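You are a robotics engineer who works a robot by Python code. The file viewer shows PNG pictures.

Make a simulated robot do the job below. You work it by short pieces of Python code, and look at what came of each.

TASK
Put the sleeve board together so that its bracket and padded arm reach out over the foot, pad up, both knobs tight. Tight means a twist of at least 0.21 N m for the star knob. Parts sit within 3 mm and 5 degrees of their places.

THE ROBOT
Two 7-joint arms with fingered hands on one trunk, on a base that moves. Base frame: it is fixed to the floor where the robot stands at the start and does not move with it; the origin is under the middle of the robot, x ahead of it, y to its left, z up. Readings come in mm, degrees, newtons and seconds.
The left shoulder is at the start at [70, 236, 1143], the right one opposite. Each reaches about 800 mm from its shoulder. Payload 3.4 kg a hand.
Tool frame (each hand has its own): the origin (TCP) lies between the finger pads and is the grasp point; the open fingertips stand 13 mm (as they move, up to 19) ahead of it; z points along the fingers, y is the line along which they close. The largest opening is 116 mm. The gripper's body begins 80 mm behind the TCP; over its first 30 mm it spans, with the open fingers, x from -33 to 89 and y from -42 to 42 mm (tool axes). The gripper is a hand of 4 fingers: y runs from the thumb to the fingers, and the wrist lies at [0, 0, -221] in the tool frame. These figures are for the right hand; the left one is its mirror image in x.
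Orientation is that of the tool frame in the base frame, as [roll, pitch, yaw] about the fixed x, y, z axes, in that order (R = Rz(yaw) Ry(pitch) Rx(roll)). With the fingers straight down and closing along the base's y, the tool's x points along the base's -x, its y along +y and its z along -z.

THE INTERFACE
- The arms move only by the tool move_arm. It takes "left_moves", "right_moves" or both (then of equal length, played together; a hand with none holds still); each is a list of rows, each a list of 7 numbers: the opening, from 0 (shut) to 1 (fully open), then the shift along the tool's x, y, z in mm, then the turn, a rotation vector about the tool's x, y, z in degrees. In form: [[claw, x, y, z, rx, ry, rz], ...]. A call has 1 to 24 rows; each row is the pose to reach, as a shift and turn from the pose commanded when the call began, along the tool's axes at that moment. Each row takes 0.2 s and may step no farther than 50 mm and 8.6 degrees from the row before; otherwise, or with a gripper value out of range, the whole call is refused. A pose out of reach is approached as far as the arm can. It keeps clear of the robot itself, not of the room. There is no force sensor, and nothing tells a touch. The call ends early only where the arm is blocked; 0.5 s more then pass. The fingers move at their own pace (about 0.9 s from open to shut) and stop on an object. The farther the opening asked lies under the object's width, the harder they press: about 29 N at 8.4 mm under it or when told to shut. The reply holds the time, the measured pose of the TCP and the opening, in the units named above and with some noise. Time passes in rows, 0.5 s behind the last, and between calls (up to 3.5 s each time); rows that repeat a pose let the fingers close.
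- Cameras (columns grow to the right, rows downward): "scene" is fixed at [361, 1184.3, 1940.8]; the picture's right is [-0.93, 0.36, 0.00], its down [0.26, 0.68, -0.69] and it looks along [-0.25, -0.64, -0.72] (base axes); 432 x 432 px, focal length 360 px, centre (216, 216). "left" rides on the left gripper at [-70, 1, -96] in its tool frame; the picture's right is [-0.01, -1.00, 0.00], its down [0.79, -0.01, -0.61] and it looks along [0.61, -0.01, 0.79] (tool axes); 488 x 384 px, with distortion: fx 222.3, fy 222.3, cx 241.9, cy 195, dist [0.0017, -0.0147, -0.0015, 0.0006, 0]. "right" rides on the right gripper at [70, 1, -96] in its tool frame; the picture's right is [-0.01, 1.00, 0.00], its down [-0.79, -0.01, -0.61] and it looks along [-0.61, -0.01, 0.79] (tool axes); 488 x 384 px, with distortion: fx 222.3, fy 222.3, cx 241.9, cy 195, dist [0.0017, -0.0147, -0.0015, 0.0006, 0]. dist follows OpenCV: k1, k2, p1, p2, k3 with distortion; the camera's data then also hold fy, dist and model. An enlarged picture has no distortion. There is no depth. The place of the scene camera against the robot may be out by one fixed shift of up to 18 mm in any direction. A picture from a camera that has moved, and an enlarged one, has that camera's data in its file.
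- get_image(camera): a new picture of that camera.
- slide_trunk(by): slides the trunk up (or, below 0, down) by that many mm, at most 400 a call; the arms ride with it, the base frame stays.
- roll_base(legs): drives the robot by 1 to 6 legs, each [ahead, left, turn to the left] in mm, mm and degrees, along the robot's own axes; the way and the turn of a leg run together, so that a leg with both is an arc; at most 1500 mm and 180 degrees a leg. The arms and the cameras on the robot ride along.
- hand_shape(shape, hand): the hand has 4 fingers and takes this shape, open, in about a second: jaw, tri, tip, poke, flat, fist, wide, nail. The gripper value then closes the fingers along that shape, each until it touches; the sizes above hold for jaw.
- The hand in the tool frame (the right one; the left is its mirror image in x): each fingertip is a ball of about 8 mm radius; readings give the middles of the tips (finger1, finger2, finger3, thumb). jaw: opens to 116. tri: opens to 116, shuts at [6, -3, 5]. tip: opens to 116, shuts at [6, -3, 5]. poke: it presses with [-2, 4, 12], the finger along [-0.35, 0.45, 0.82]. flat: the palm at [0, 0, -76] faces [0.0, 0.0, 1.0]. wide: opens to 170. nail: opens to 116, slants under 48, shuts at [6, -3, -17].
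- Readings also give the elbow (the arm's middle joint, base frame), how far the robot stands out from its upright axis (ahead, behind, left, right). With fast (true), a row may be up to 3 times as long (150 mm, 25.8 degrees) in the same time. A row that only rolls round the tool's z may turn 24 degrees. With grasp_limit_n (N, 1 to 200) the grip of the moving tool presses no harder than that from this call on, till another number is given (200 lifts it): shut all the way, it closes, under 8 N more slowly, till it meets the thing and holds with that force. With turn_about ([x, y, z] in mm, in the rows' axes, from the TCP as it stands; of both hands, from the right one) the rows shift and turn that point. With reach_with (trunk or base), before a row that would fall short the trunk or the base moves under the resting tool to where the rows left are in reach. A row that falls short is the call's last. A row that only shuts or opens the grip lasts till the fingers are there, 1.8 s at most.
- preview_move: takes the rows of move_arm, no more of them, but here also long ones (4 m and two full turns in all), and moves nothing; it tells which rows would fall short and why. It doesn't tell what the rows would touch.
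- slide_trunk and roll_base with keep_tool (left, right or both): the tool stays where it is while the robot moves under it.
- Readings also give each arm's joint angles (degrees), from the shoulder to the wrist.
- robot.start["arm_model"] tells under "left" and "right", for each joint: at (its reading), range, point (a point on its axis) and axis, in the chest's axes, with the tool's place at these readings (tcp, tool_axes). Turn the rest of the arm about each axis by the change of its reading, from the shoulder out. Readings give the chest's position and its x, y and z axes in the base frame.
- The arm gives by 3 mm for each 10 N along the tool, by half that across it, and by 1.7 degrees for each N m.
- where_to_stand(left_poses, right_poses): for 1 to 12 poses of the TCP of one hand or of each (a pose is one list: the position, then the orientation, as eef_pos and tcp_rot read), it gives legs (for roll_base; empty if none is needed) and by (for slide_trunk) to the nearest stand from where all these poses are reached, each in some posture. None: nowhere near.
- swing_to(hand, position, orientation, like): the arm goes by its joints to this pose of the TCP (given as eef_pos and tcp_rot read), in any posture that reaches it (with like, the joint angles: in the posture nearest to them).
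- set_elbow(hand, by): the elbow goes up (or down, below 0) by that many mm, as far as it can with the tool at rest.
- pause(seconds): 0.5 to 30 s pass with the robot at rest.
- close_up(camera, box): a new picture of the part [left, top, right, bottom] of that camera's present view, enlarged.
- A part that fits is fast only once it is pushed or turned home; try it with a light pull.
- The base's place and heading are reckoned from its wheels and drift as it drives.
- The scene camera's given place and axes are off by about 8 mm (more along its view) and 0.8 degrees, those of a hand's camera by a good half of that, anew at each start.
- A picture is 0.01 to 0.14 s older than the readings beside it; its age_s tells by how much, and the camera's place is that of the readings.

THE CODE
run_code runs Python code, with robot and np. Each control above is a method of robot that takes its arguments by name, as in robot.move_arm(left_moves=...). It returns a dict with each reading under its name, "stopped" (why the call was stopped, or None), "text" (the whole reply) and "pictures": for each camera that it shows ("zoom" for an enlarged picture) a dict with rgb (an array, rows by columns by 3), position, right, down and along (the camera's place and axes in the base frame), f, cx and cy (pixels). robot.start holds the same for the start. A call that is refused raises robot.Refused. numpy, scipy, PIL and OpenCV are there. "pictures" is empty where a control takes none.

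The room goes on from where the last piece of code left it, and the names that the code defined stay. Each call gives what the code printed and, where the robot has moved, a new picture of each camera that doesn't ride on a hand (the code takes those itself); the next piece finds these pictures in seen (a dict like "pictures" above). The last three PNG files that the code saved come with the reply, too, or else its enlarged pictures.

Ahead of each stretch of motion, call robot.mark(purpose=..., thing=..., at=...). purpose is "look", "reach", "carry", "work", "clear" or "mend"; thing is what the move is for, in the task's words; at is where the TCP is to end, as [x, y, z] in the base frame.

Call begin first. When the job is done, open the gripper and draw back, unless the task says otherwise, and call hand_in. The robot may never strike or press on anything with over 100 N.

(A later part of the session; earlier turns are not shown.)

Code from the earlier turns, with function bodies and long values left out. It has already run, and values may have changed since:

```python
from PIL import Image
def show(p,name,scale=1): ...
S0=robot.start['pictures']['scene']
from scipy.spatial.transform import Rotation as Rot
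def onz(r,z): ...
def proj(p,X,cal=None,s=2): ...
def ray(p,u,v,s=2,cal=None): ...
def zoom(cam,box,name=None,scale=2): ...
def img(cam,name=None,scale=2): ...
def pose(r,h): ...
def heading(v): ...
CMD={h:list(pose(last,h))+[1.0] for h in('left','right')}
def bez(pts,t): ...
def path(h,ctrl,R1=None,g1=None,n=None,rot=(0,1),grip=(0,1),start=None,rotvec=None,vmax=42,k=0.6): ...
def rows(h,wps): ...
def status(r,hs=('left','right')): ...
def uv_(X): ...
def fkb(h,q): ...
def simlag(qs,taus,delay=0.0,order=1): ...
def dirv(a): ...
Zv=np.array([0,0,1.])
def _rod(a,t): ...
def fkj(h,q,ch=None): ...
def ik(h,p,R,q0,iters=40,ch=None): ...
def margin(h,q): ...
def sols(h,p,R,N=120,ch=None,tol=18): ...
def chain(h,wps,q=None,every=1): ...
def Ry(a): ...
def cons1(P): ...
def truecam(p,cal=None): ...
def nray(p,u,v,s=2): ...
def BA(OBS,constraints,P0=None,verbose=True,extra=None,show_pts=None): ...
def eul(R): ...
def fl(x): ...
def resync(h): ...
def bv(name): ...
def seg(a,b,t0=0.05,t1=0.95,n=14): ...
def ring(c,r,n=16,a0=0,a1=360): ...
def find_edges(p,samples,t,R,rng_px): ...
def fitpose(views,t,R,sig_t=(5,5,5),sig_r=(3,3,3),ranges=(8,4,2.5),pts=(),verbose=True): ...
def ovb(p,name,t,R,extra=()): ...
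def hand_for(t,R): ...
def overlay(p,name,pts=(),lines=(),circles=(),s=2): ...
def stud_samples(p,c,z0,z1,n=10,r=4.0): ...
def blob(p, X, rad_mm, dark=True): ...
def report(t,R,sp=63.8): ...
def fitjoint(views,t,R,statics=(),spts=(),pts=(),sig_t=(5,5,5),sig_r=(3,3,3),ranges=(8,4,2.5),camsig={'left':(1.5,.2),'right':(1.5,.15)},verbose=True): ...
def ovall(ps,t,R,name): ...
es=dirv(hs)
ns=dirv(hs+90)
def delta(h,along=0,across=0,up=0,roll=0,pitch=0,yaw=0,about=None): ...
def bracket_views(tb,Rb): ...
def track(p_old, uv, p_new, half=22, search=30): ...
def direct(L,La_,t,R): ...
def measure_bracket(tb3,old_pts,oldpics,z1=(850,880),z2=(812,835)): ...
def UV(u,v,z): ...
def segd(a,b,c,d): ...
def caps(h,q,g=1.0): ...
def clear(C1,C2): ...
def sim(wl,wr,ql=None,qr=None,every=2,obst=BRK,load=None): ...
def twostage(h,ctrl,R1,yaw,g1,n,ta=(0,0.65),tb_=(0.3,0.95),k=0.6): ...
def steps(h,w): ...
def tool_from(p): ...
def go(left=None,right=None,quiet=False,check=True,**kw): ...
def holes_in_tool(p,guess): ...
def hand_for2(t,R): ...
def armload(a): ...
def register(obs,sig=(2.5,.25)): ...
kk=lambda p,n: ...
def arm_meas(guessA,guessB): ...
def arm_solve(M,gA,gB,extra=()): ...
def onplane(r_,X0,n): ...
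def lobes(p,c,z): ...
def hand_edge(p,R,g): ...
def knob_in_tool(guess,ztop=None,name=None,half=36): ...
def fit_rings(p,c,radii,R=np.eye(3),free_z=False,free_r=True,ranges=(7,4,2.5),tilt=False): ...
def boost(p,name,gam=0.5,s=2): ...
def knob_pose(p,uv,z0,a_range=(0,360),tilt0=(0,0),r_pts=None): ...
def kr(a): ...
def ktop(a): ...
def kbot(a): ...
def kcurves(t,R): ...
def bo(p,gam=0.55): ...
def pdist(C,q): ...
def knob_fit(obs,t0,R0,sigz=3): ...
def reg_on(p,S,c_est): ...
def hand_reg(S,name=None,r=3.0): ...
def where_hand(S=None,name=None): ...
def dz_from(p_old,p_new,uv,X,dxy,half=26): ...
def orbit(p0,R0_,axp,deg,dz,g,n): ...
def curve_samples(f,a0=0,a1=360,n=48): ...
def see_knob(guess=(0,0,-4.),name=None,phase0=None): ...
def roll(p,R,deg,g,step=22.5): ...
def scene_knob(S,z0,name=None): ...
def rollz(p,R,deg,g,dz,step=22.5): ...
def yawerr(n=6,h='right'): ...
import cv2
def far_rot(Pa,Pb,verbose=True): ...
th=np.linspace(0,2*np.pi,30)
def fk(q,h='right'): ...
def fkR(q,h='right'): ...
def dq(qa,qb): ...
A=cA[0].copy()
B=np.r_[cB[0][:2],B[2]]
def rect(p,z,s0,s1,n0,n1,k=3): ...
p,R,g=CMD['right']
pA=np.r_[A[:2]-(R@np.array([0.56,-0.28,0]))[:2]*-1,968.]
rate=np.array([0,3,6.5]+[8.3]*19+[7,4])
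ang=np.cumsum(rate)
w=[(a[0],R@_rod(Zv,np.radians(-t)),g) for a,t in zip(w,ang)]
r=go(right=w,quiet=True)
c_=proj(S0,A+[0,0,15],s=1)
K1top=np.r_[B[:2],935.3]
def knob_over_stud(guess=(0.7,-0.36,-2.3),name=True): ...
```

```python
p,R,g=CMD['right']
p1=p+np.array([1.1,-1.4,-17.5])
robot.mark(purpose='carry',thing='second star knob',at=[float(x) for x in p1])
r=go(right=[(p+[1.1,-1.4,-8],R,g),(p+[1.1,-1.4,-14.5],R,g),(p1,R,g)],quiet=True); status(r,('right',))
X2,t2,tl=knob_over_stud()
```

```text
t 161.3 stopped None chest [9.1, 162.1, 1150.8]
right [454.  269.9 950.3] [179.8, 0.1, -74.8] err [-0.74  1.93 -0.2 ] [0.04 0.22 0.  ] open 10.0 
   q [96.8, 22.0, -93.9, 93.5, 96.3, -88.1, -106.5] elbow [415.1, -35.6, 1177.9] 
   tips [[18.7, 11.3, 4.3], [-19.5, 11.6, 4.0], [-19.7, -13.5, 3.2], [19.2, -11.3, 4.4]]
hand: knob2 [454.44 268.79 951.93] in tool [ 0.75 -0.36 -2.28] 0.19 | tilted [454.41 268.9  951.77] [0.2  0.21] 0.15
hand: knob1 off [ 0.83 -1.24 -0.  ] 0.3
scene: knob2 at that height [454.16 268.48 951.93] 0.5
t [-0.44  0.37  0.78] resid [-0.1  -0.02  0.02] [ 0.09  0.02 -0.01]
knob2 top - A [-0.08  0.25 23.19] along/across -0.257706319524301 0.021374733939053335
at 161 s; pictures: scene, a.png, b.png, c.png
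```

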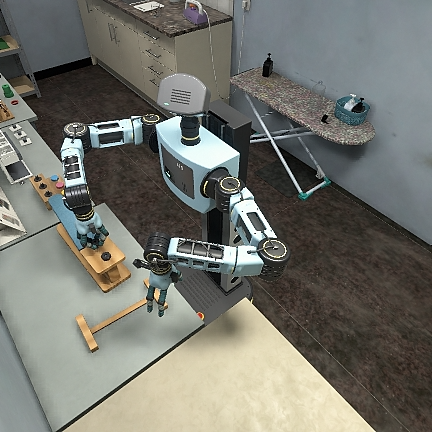

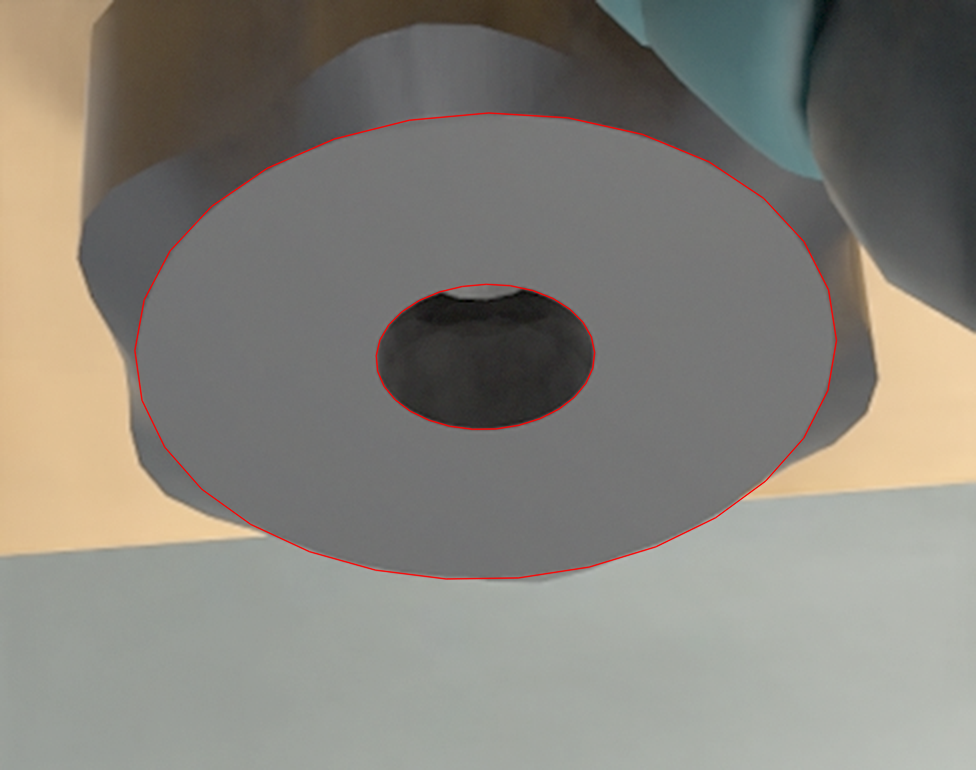

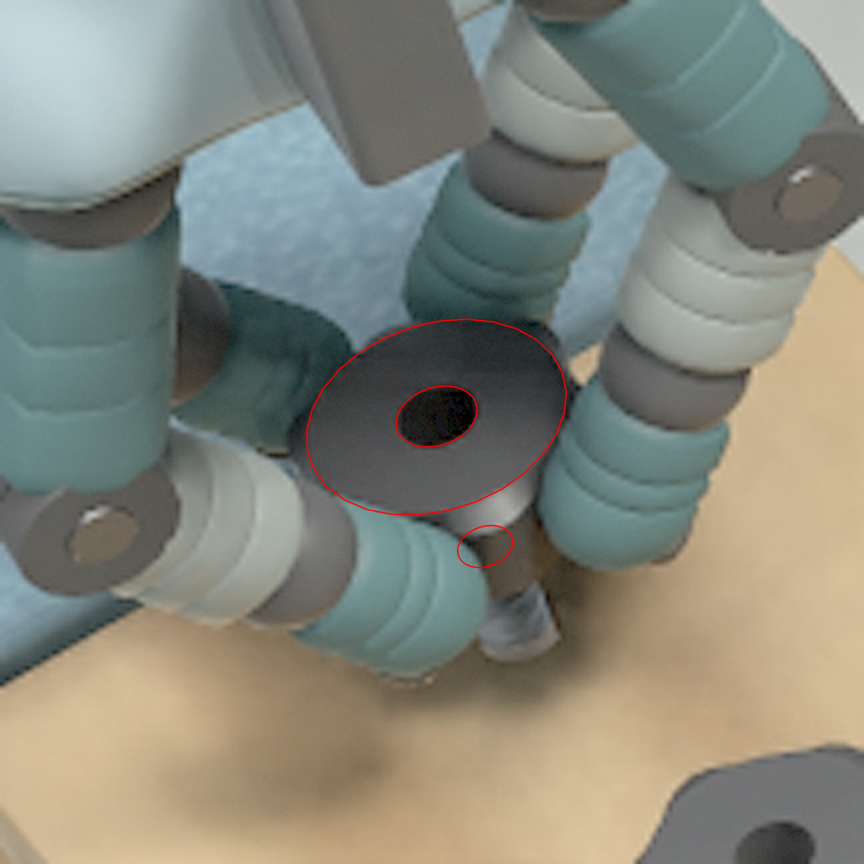

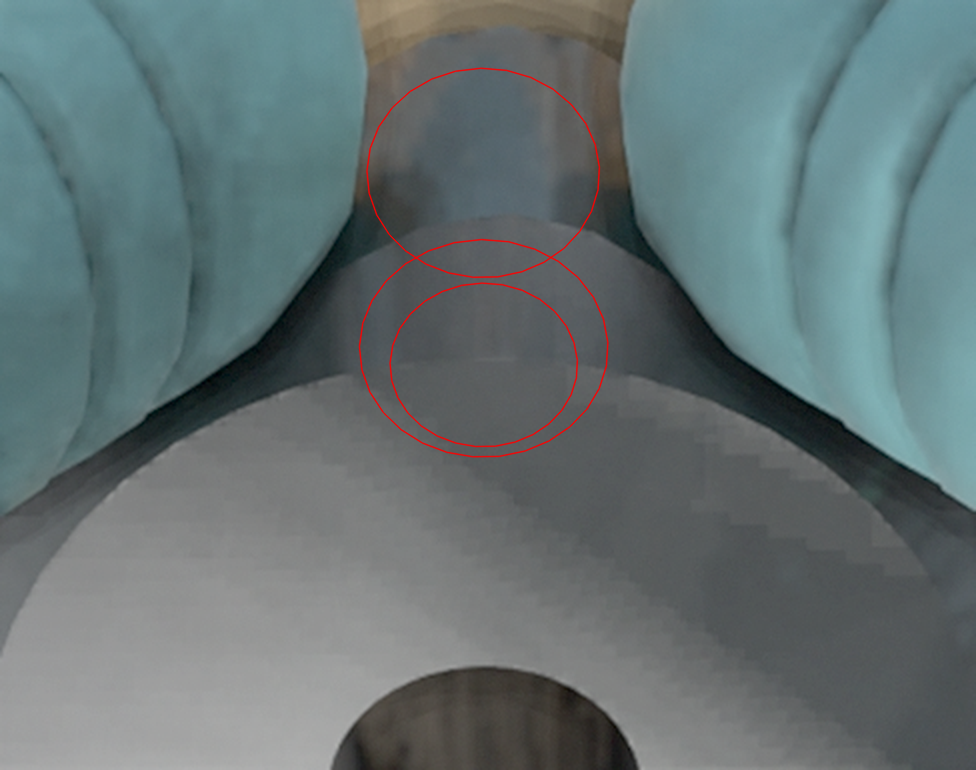

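```python
p,R,g=CMD['right']
p1=p+np.array([0,0,-13.0])
robot.mark(purpose='carry',thing='second star knob',at=[float(x) for x in p1])
r=go(right=[(p+[0,0,-3.5],R,g),(p+[0,0,-7],R,g),(p+[0,0,-10.5],R,g),(p1,R,g)],quiet=True); status(r,('right',))
X2,t2,tl=knob_over_stud(name=False)
kt,ph,c=see_knob((0.5,-0.3,-2.3),'a.png'); z=scene_knob(A,941,'b.png')
```

```text
t 162.7 stopped None chest [8.3, 163.3, 1148.9]
right [454.2 268.4 937.2] [179.8, 0.1, -74.8] err [-0.54  0.43 -0.3 ] [0.04 0.22 0.  ] open 10.2 
   q [95.5, 22.3, -94.6, 93.8, 95.1, -87.0, -106.5] elbow [419.4, -35.6, 1175.0] 
   tips [[18.7, 11.3, 4.3], [-19.5, 11.6, 4.0], [-19.7, -13.5, 3.2], [19.2, -11.3, 4.4]]
hand: knob2 [454.76 269.15 940.24] in tool [ 0.55 -0.27 -2.38] 0.19 | tilted [454.74 269.23 940.12] [0.21 0.17] 0.16
hand: knob1 off [ 0.88  0.1  -0.  ] 0.14
scene: knob2 at that height [454.17 268.72 940.24] 0.55
t [-0.7  -0.31  0.17] resid [-0.1  -0.02  0.01] [ 0.1   0.02 -0.01]
knob2 top - A [-0.01 -0.07 10.89] along/across 0.06059040392792872 -0.04030474237151304
 knob top in tool [ 0.58 -0.27 -2.4 ] lobe phase (ccw from x) -4.0 fit 0.17 top z 940.3
 scene: knob top z 940.40 dx 0.0
at 163 s; pictures: scene, a.png, b.png
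```

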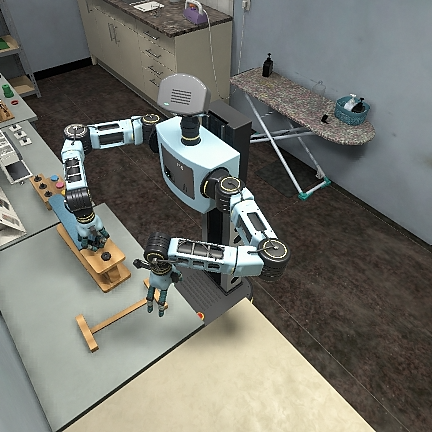

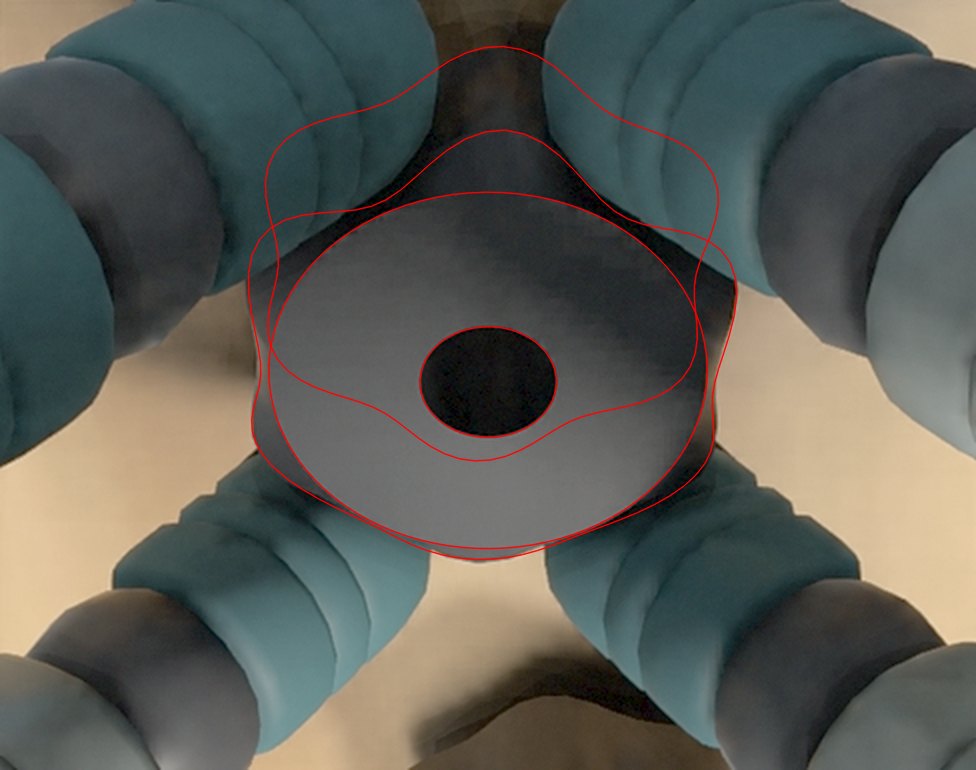

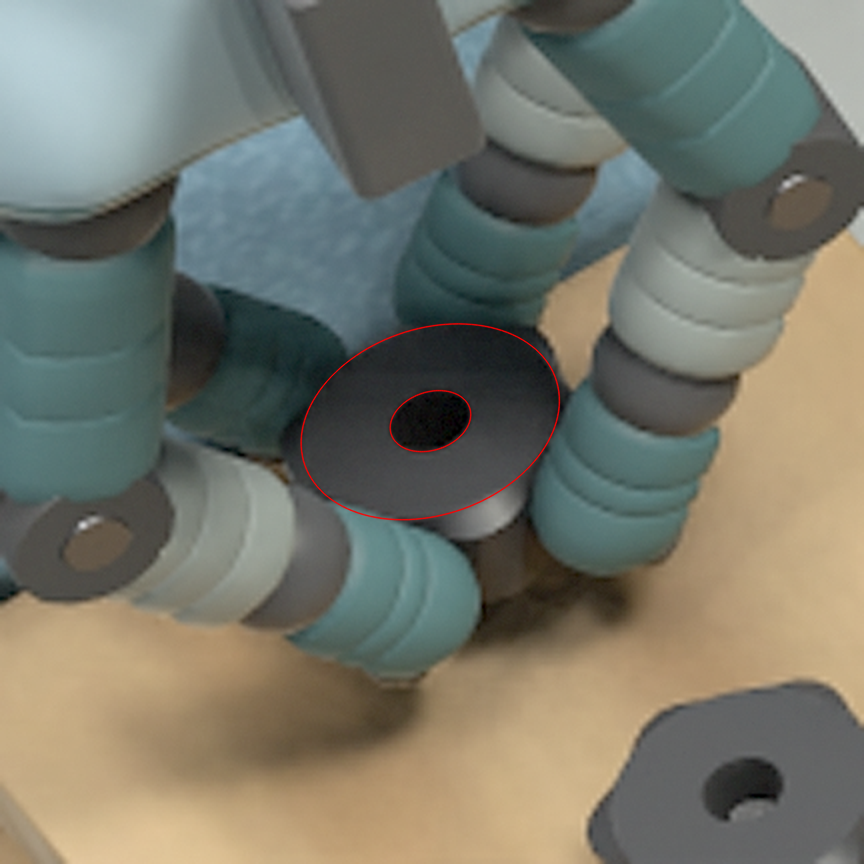

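```python
p,R,g=CMD['right']
robot.mark(purpose='work',thing='star knob on the front stud',at=[float(x) for x in p+[0,0,-1.8]])
w=rollz(p+[0,0,-1.0],R,256,0.05,-0.8)
r=go(right=w,quiet=True,grasp_limit_n=8); status(r,('right',))
kt,ph,c=see_knob((0.5,-0.3,-2.5),'a.png'); Ia=img('right')
print('phase',ph,'heading',heading(CMD['right'][1][:,0]))
```

```text
t 165.8 stopped None chest [8.2, 164.1, 1147.0]
right [455.2 269.  936.7] [179.9, 0.1, 29.4] err [0.46 1.03 1.  ] [-0.14  0.04  0.2 ] open 10.6 
   q [104.8, 20.7, -105.2, 93.8, 103.3, -79.4, 148.3] elbow [409.4, -31.1, 1205.4] 
   tips [[18.7, 11.3, 4.3], [-19.5, 11.6, 4.0], [-18.7, -12.0, 4.4], [19.2, -11.3, 4.4]]
 knob top in tool [ 0.81 -0.61 -2.66] lobe phase (ccw from x) -3.0 fit 0.1 top z 939.0
phase -3.0 heading 29.200000000000003
at 166 s; pictures: scene, a.png
```

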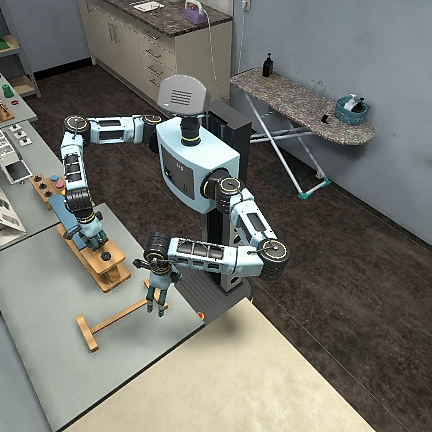

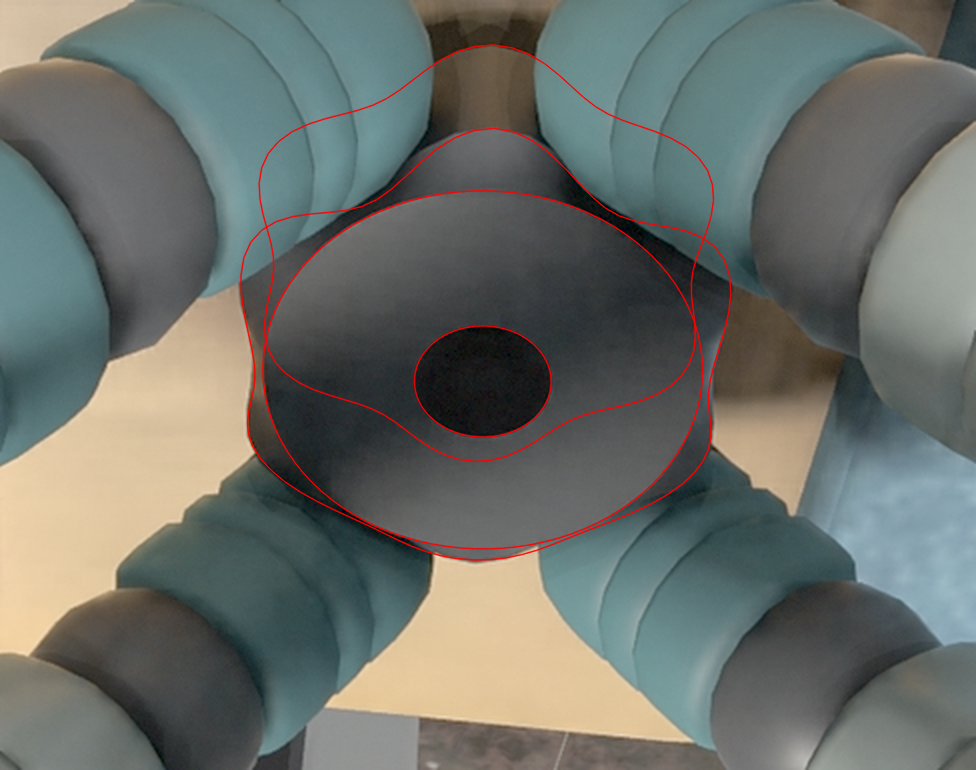

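```python
p,R,g=CMD['right']
robot.mark(purpose='work',thing='star knob on the front stud',at=[float(x) for x in p+[0,0,1.5]])
r=go(right=[(p+[0,0,0],R,0.23)],quiet=True); status(r,('right',))
Ib=img('right'); far_rot(Ia,Ib); Pfree=(Ia,Ib)
r=go(right=rollz(p+[0,0,1.5],R,-298,0.23,0),quiet=True); status(r,('right',))
kt,ph,c=see_knob((0,0,-2.5),'a.png'); z=scene_knob(A,939.8,'b.png')
```

```text
t 167.2 stopped None chest [8.2, 163.6, 1147.0]
right [454.9 268.6 935.2] [179.9, 0.1, 29.4] err [ 0.16  0.63 -0.5 ] [-0.14  0.04  0.2 ] open 26.6 
   q [104.8, 20.7, -105.3, 93.9, 103.2, -79.3, 148.5] elbow [412.4, -34.3, 1206.1] 
   tips [[18.5, 22.8, 4.8], [-19.6, 21.7, 4.0], [-18.7, -20.8, 4.3], [18.7, -20.5, 5.4]]
 camera turned (base xyz, deg) [-0.07, -0.046, -0.397] shifted [0.05, -0.78, -0.34] n 385 med px 0.857
t 170.7 stopped None chest [8.6, 162.2, 1149.9]
right [454.  267.9 936.2] [180.0, 0.3, -32.8] err [-0.74 -0.07 -1.  ] [0.16 0.25 0.  ] open 26.5 
   q [94.1, 22.3, -93.3, 93.9, 93.8, -87.9, -148.1] elbow [417.3, -38.7, 1167.9] 
   tips [[18.5, 20.4, 5.1], [-19.6, 21.7, 4.0], [-18.7, -20.8, 4.3], [18.7, -20.5, 5.4]]
 knob top in tool [ 0.66 -1.38 -2.99] lobe phase (ccw from x) 0.0 fit 0.32 top z 939.9
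 scene: knob top z 939.55 dx 0.0
at 171 s; pictures: scene, a.png, b.png
```

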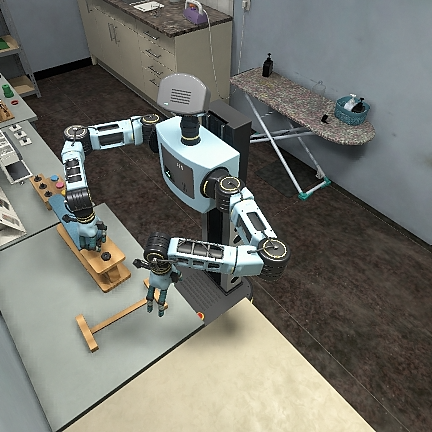

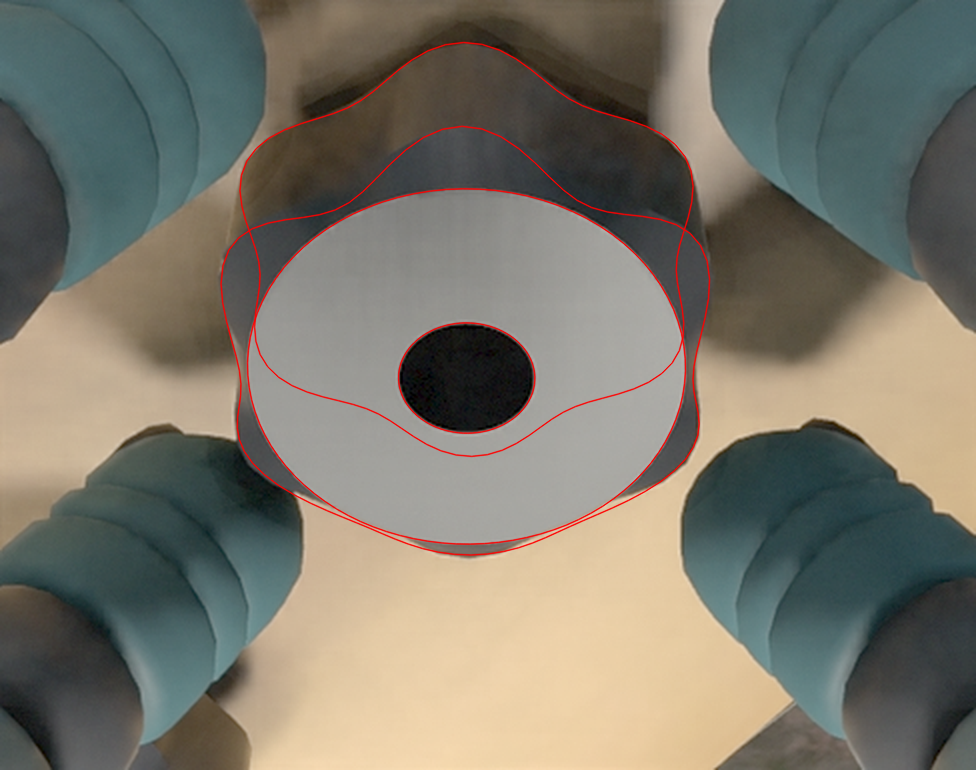

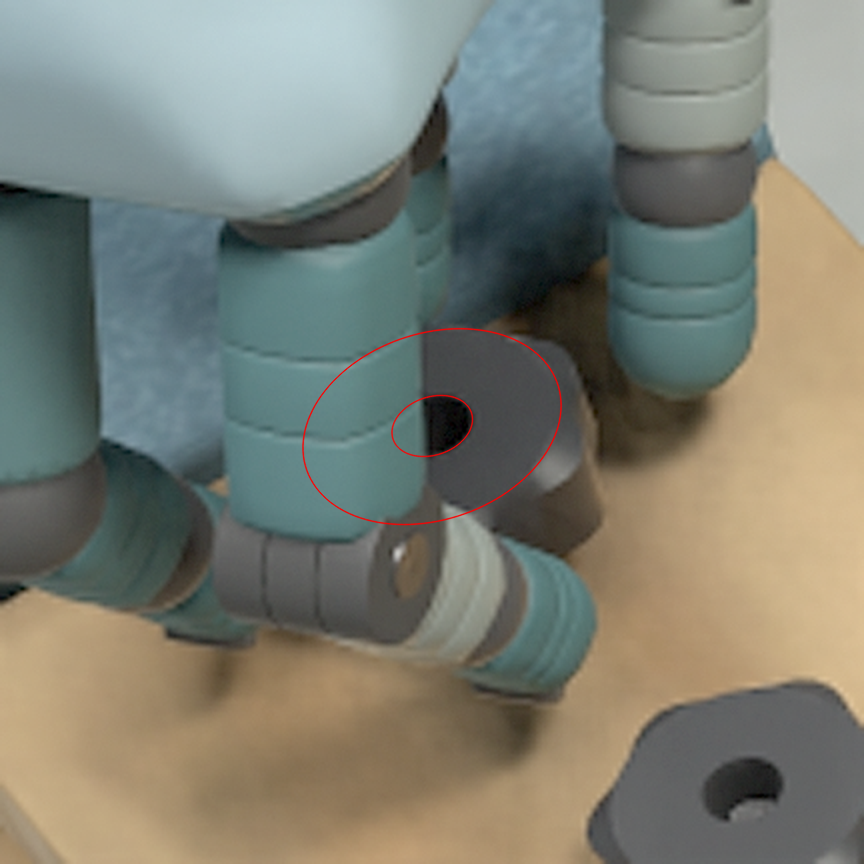

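```python
print(dq([104.8, 20.7, -105.2, 93.8, 103.3, -79.4, 148.3],[104.8, 20.7, -105.3, 93.9, 103.2, -79.3, 148.5]))
def far_rot(Pa,Pb,name=None):
    f=lambda P_:cv2.GaussianBlur(cv2.cvtColor(P_['rgb'].astype(np.uint8),cv2.COLOR_RGB2GRAY),(0,0),0.6)
    ga,gb=f(Pa),f(Pb); H,W=ga.shape; m=np.full((H,W),255,np.uint8)
    cv2.fillPoly(m,[np.array([[0,384],[0,350],[42,312],[48,280],[72,190],[150,135],[185,122],[300,122],[345,140],[420,170],[440,300],[488,345],[488,384],[316,384],[300,384],[295,318],[292,245],[262,225],[222,225],[185,245],[190,318],[295,318],[295,384]])],0)
    m[:10]=0; m[:,:10]=0; m[:,-10:]=0
    pts=cv2.goodFeaturesToTrack(ga,250,0.008,6,mask=m,blockSize=9)
    kw=dict(winSize=(15,15),maxLevel=1,criteria=(3,60,0.001))
    p2,st,er=cv2.calcOpticalFlowPyrLK(ga,gb,pts,None,**kw); p3,st2,_=cv2.calcOpticalFlowPyrLK(gb,ga,p2,None,**kw)
    ok=(st[:,0]==1)&(np.linalg.norm(p3-pts,axis=2)[:,0]<0.25); a=pts[ok,0]; b=p2[ok,0]
    gy,gx=np.gradient(ga.astype(float)); Jxx,Jxy,Jyy=[cv2.boxFilter(z,-1,(15,15)) for z in (gx*gx,gx*gy,gy*gy)]
    C,Rc_=truecam(Pa); Al=[];y=[];Dd=[]
    for x,x2 in zip(a,b):
        da=ray(Pa,x[0]+.5,x[1]+.5,s=1)[1]; D=2500
        if da[2]<-0.02:
            X=C+da*(784-C[2])/da[2]; u,v=uv_(X)[:2]; Xw=C+da*(919-C[2])/da[2]; s=(Xw-B)@es; n_=(Xw-B)@ns
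            hw=56 if s<95 else 56-(s-95)*0.085
            if -36<s<428 and abs(n_)<hw+2: D=np.linalg.norm(Xw-C)
            elif 346<u<879: D=np.linalg.norm(X-C)
            else: D=min(C[2]/-da[2],2500)
        X=C+da*D; u0=proj(Pa,X,s=1); J=[]
        for k in range(6):
            e=np.zeros(6); e[k]=1e-3 if k<3 else 0.1
            J.append((proj(Pa,C+Rot.from_rotvec(-e[:3]).apply(X-C-e[3:]),s=1)-u0)/e[k])
        J=np.array(J).T; i,j=int(x[1]),int(x[0]); Sg=np.array([[Jxx[i,j],Jxy[i,j]],[Jxy[i,j],Jyy[i,j]]]); ev,Vv=np.linalg.eigh(Sg)
        Wm=(Vv*np.sqrt(np.clip(ev-1.0,0.02,12))).T; Al.append(Wm@J); y.append(Wm@(x2-x)); Dd.append((J,x2-x))
    A_=np.array(Al); y=np.array(y); w=np.ones(len(y))
    for it in range(25):
        s=np.linalg.lstsq((A_*w[:,None,None]).reshape(-1,6),(y*w[:,None]).ravel(),rcond=None)[0]
        e=np.linalg.norm(A_@s-y,axis=1); w=1/(1+(e/(1.5*np.median(e)))**2)
    Aw=(A_*w[:,None,None]).reshape(-1,6); sd=np.sqrt(np.diag(np.linalg.inv(Aw.T@Aw)))*np.median(e)
    print(' camera turned',np.degrees(s[:3]).round(3).tolist(),'+-',round(np.degrees(sd[2]),3),'shifted',s[3:].round(2).tolist(),'n',len(y),'med px',round(np.median([np.linalg.norm(J@s-d) for J,d in Dd]),3))
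    if name:
        im=cv2.resize(Pa['rgb'].astype(np.uint8),None,fx=2,fy=2)
        for x,(J,d) in zip(a,Dd):
            cv2.arrowedLine(im,tuple((x*2).astype(int).tolist()),tuple((x*2+d*24).astype(int).tolist()),(255,0,0),1); cv2.line(im,tuple((x*2).astype(int).tolist()),tuple((x*2+J@s*24).astype(int).tolist()),(0,255,0),1)
        Image.fromarray(im).save(name)
    return np.degrees(s[:3]),s[3:]
far_rot(*Pfree,name='a.png')
```

```text
[-0.04 -0.07 -0.11]
 camera turned [-0.065, -0.042, -0.434] +- 0.018 shifted [0.08, -1.03, -0.63] n 138 med px 0.436
at 171 s; pictures: a.png
```

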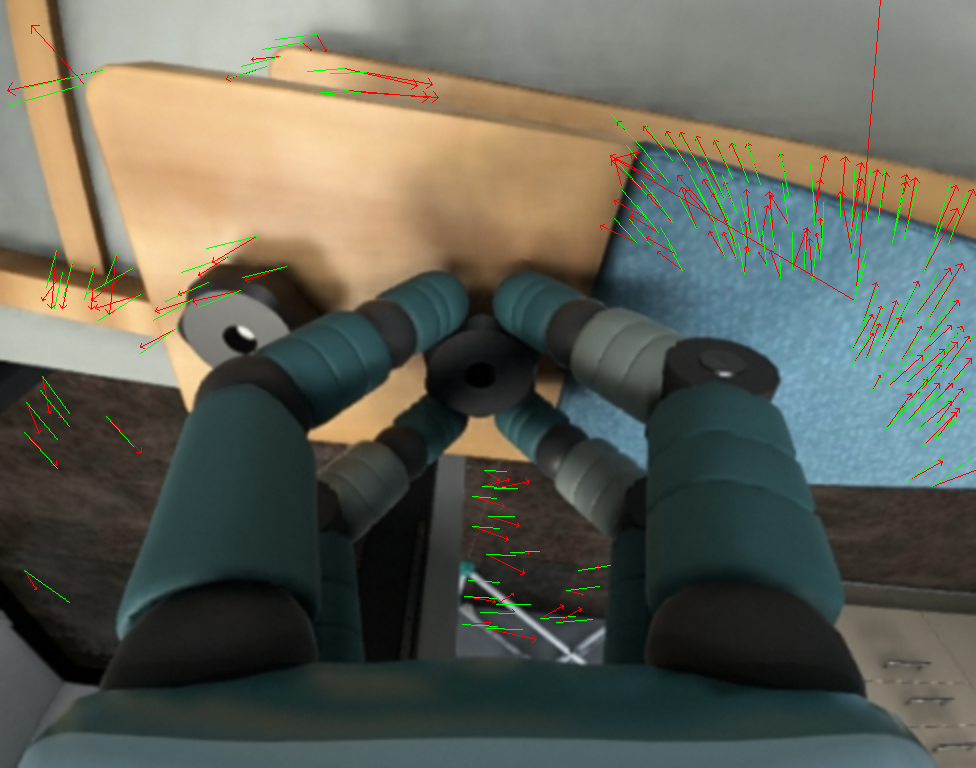

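```python
def stroke(kt,ph,z,turn=300,dz=0.0,gl=0.04,rise=1.5,back=True,h_end=None):
    p,R,g=CMD['right']
    p=p+R@np.r_[0.45*(kt[0]-0.5),0.45*(kt[1]+0.4),0]
    robot.mark(purpose='work',thing='star knob on the front stud',at=[float(x) for x in p+[0,0,dz]])
    r=go(right=[(CMD['right'][0],R,gl)]+rollz(p,R,turn,gl,dz),quiet=True,grasp_limit_n=8)
    e=np.degrees(Rot.from_matrix(pose(r,'right')[1]@CMD['right'][1].T).as_rotvec())[2]; print('t',r['time'],r['stopped'],'yaw err %.2f'%e,'pos err',pose(r,'right')[0]-CMD['right'][0],'q7',r['right_joint angles'][-1],r['right_fingertips'])
    kt,ph,c=see_knob((0.5,-0.3,-2.5),'c.png')
    if r['stopped'] or abs(ph)>12 or not back: return kt,ph,None
    p,R,g=CMD['right']; b=turn+ -ph if h_end is None else h_end
    w=rollz(p,R,-b,0.23,0); n=len(w); w=[(a[0]+[0,0,rise*np.sin(np.pi*(i+1)/n)**0.5 if i<n-1 else 0],a[1],a[2]) for i,a in enumerate(w)]
    return kt,ph,w
def back(ph,rise=1.5,base=300):
    p,R,g=CMD['right']; w=rollz(p,R,-(base+ph),0.23,0); n=len(w)
    w=[(a[0]+[0,0,rise*np.sin(np.pi*(i+1)/n)**0.5 if i<n-1 else 0],a[1],a[2]) for i,a in enumerate(w)]
    r=go(right=[(p,R,0.23)]+w,quiet=True); print('t',r['time'],r['stopped'],'pos err',pose(r,'right')[0]-CMD['right'][0],'q7',r['right_joint angles'][-1])
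    return see_knob((0,0,-1.5),'a.png')
zs=[940.4,939.55]
for i in range(2):
    kt,ph,w=stroke(kt,ph,z,300,dz=-0.4)
    if w is None: break
    kt,ph,c=back(ph,rise=0.0 if i==0 else 1.0); z=scene_knob(A,zs[-1]-1,'b.png'); zs.append(z)
    if abs(ph)>6 or np.hypot(kt[0]-0.5,kt[1]+0.4)>2.5 or abs(zs[-2]-z-1.04)>0.35: break
print(zs)
```

```text
t 175.7 None yaw err 0.00 pos err [-0.53  0.2  -1.9 ] q7 150.5 [[18.9, 10.1, 3.4], [-19.1, 11.8, 2.6], [-18.8, -12.3, 4.0], [18.6, -11.2, 2.8]]
 knob top in tool [ 0.68 -0.89 -3.7 ] lobe phase (ccw from x) 5.0 fit 0.09 top z 936.6
t 180.8 None pos err [ 1.97  1.4  -1.6 ] q7 -153.5
 knob top in tool [ 0.26  0.51 -1.9 ] lobe phase (ccw from x) 0.0 fit 0.31 top z 938.4
 scene: knob top z 938.30 dx 0.1
t 185.3 None yaw err 0.10 pos err [ 0.65  1.21 -0.3 ] q7 145.4 [[19.0, 11.4, 4.3], [-18.9, 11.6, 3.2], [-18.6, -10.6, 4.5], [19.2, -10.2, 3.8]]
 knob top in tool [ 0.98 -0.46 -2.36] lobe phase (ccw from x) 5.0 fit 0.09 top z 937.7
t 189.5 None pos err [-0.35  0.41 -0.8 ] q7 -158.2
 knob top in tool [ 1.46 -1.03 -1.65] lobe phase (ccw from x) 3.0 fit 0.3 top z 935.8
 scene: knob top z 936.15 dx -1.2
[940.4, 939.55, np.float64(938.3), np.float64(936.15)]
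at 190 s; pictures: scene, c.png, a.png, b.png
```

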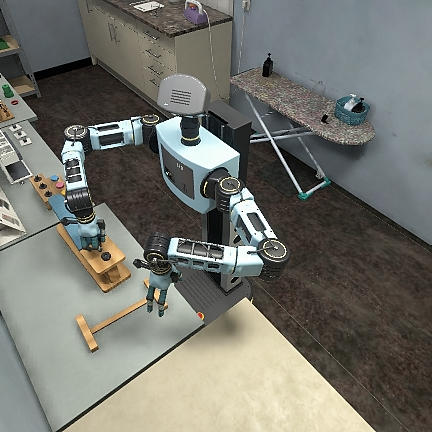

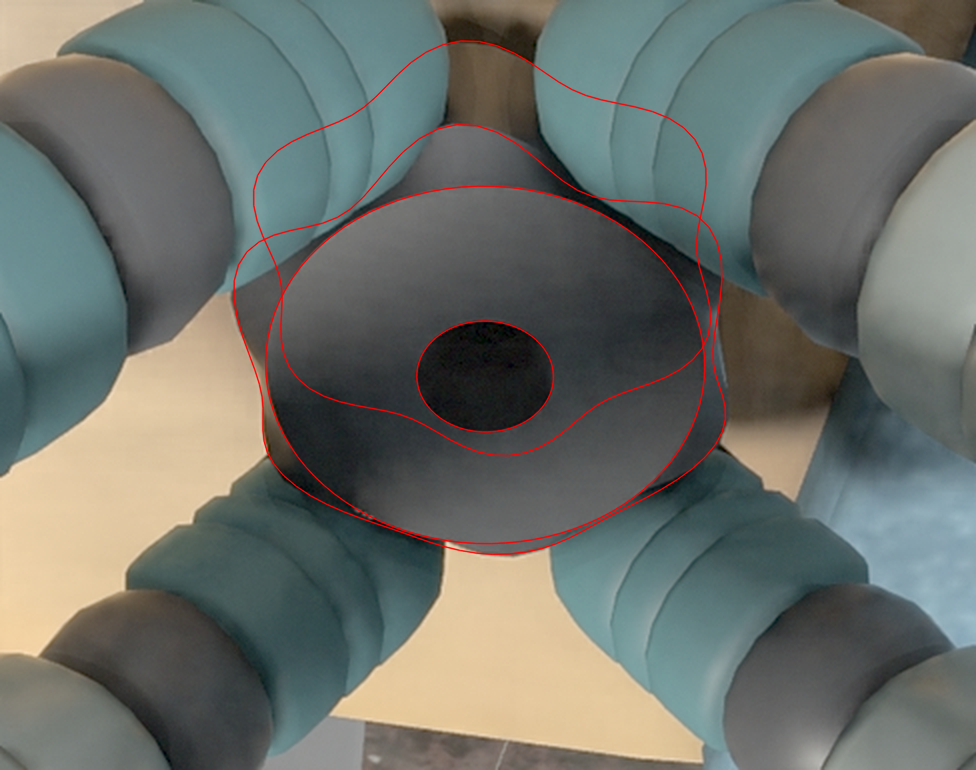

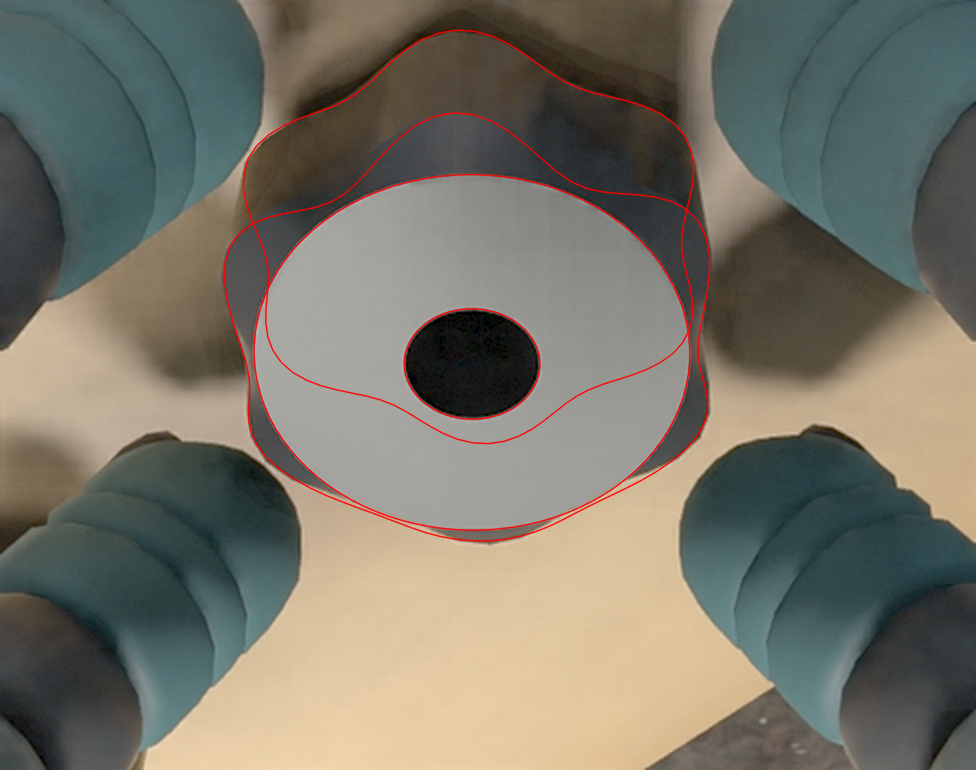

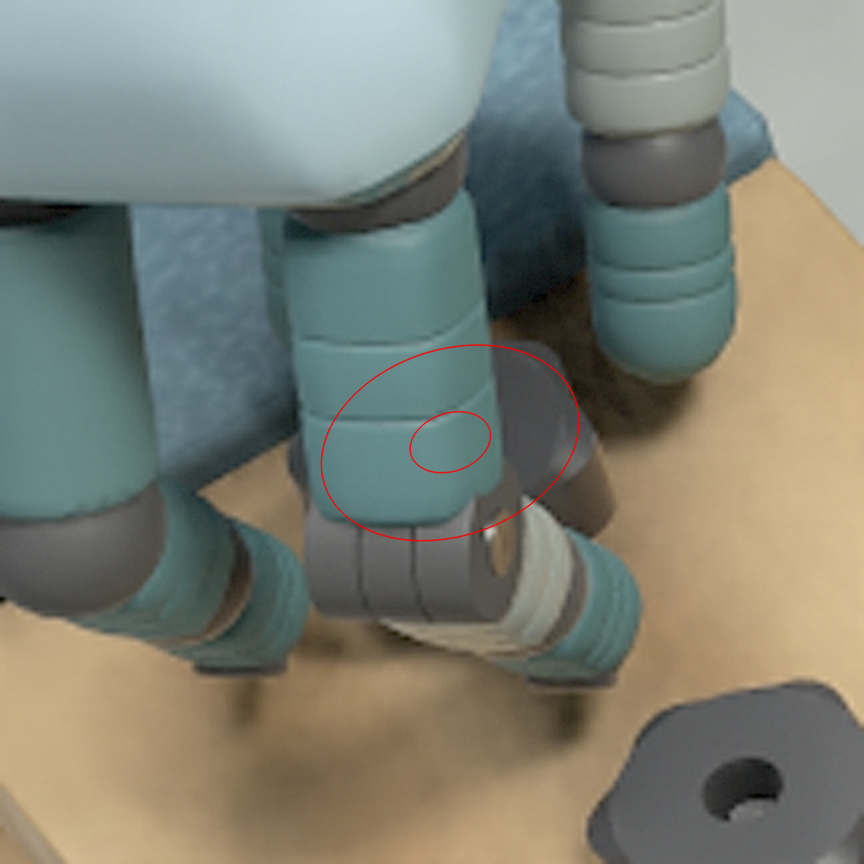

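```python
kt,ph,w=stroke(kt,ph,z,315,dz=0.0)
if w is not None:
    kt,ph,c=back(ph,rise=1.5,base=240); print('heading',heading(CMD['right'][1][:,0]))
    z=scene_knob(A,936.6,'b.png')
    pz,pt,Rt=knob_in_tool(np.array(kt),half=16); show(bo(pz,0.35),'c.png')
```

```text
t 194.0 None yaw err -0.00 pos err [-1.46  0.82 -2.7 ] q7 155.2 [[19.5, 10.7, 4.0], [-19.4, 10.1, 3.8], [-18.6, -11.1, 3.8], [19.1, -11.9, 4.0]]
 knob top in tool [ 1.31 -0.67 -1.99] lobe phase (ccw from x) 10.0 fit 0.12 top z 935.6
t 197.9 None pos err [-1.86  1.12 -1.1 ] q7 -93.3
 knob top in tool [ 0.68 -0.47 -0.26] lobe phase (ccw from x) 0.0 fit 0.11 top z 935.5
heading -87.8
 scene: knob top z 936.45 dx 0.0
at 198 s; pictures: scene, a.png, b.png, c.png
```

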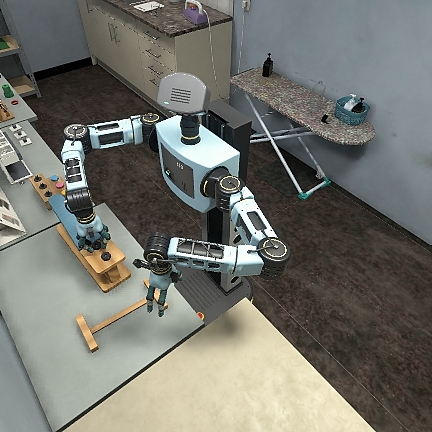

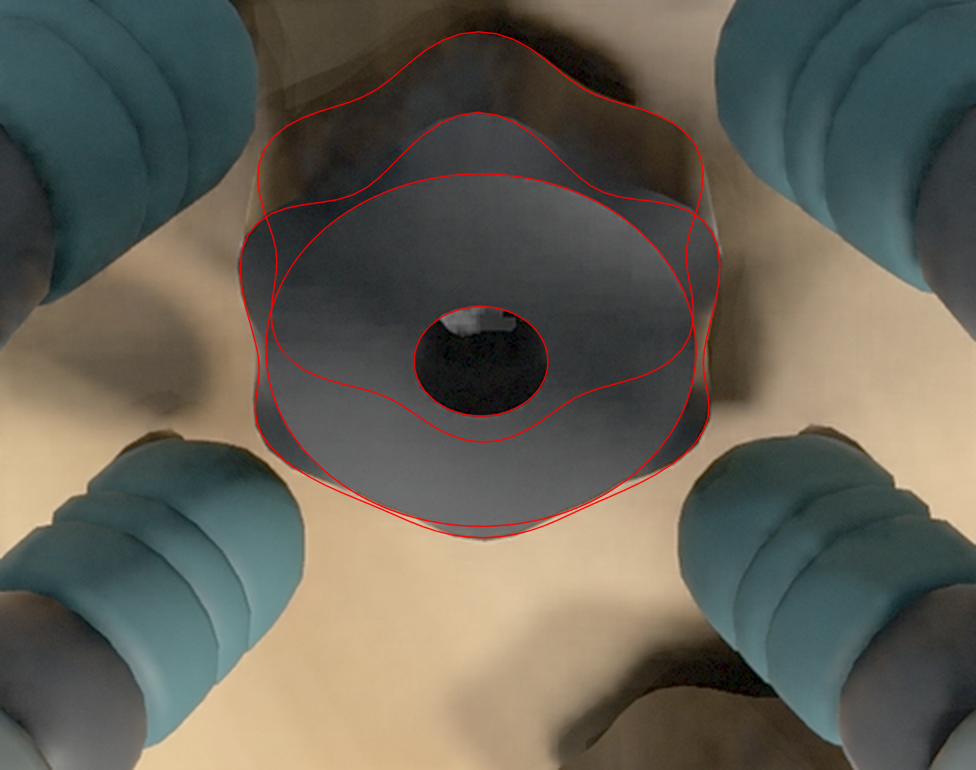

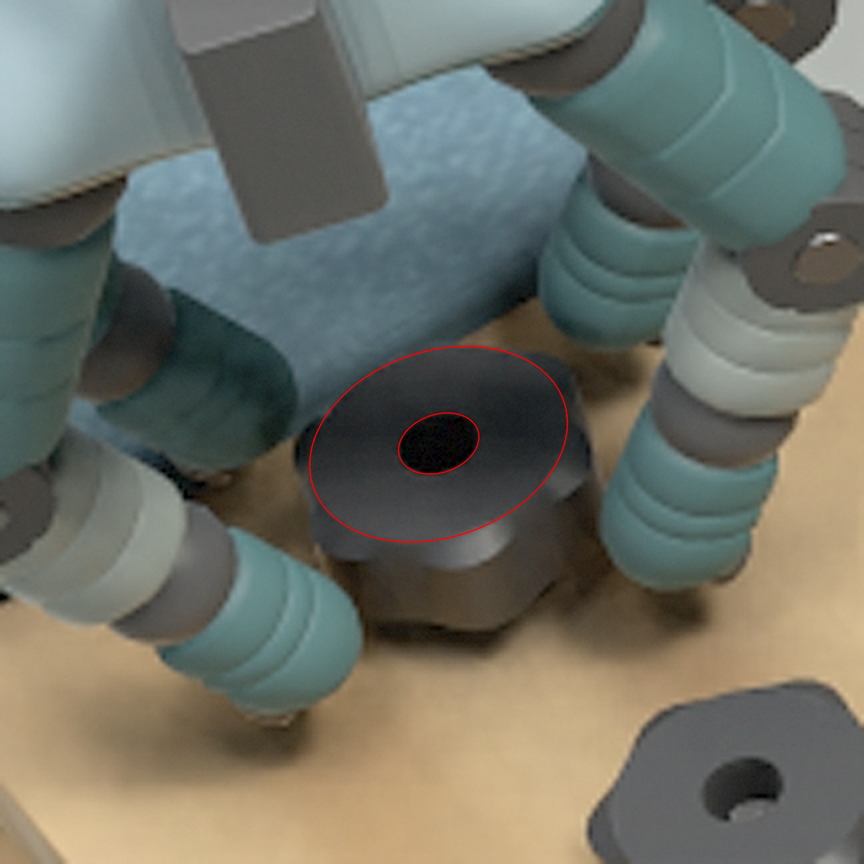

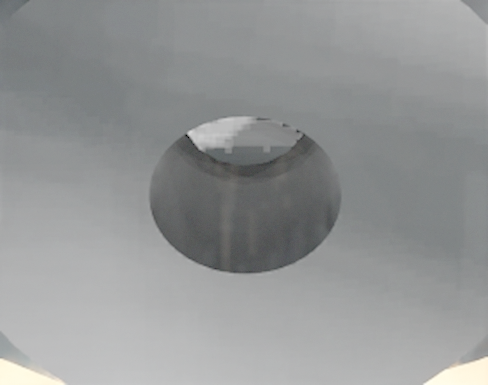

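```python
kt,ph,w=stroke(kt,ph,z,250,dz=-0.6)
if w is not None:
    kt,ph,c=back(ph,rise=2.0,base=240); print('heading',heading(CMD['right'][1][:,0]))
    z=scene_knob(A,935.8,'b.png')
```

```text
t 202.0 None yaw err -0.00 pos err [-0.59  0.9  -1.6 ] q7 155.9 [[18.8, 10.2, 2.3], [-18.6, 11.3, 2.1], [-19.3, -11.8, 3.6], [18.6, -11.2, 2.9]]
 knob top in tool [ 0.99 -0.63 -0.87] lobe phase (ccw from x) 8.0 fit 0.15 top z 935.5
t 205.8 None pos err [-0.09  0.1  -1.7 ] q7 -91.2
 knob top in tool [0.26 0.44 0.33] lobe phase (ccw from x) 0.0 fit 0.1 top z 934.9
heading -89.80000000000004
 scene: knob top z 935.55 dx 0.1
at 206 s; pictures: scene, c.png, a.png, b.png
```

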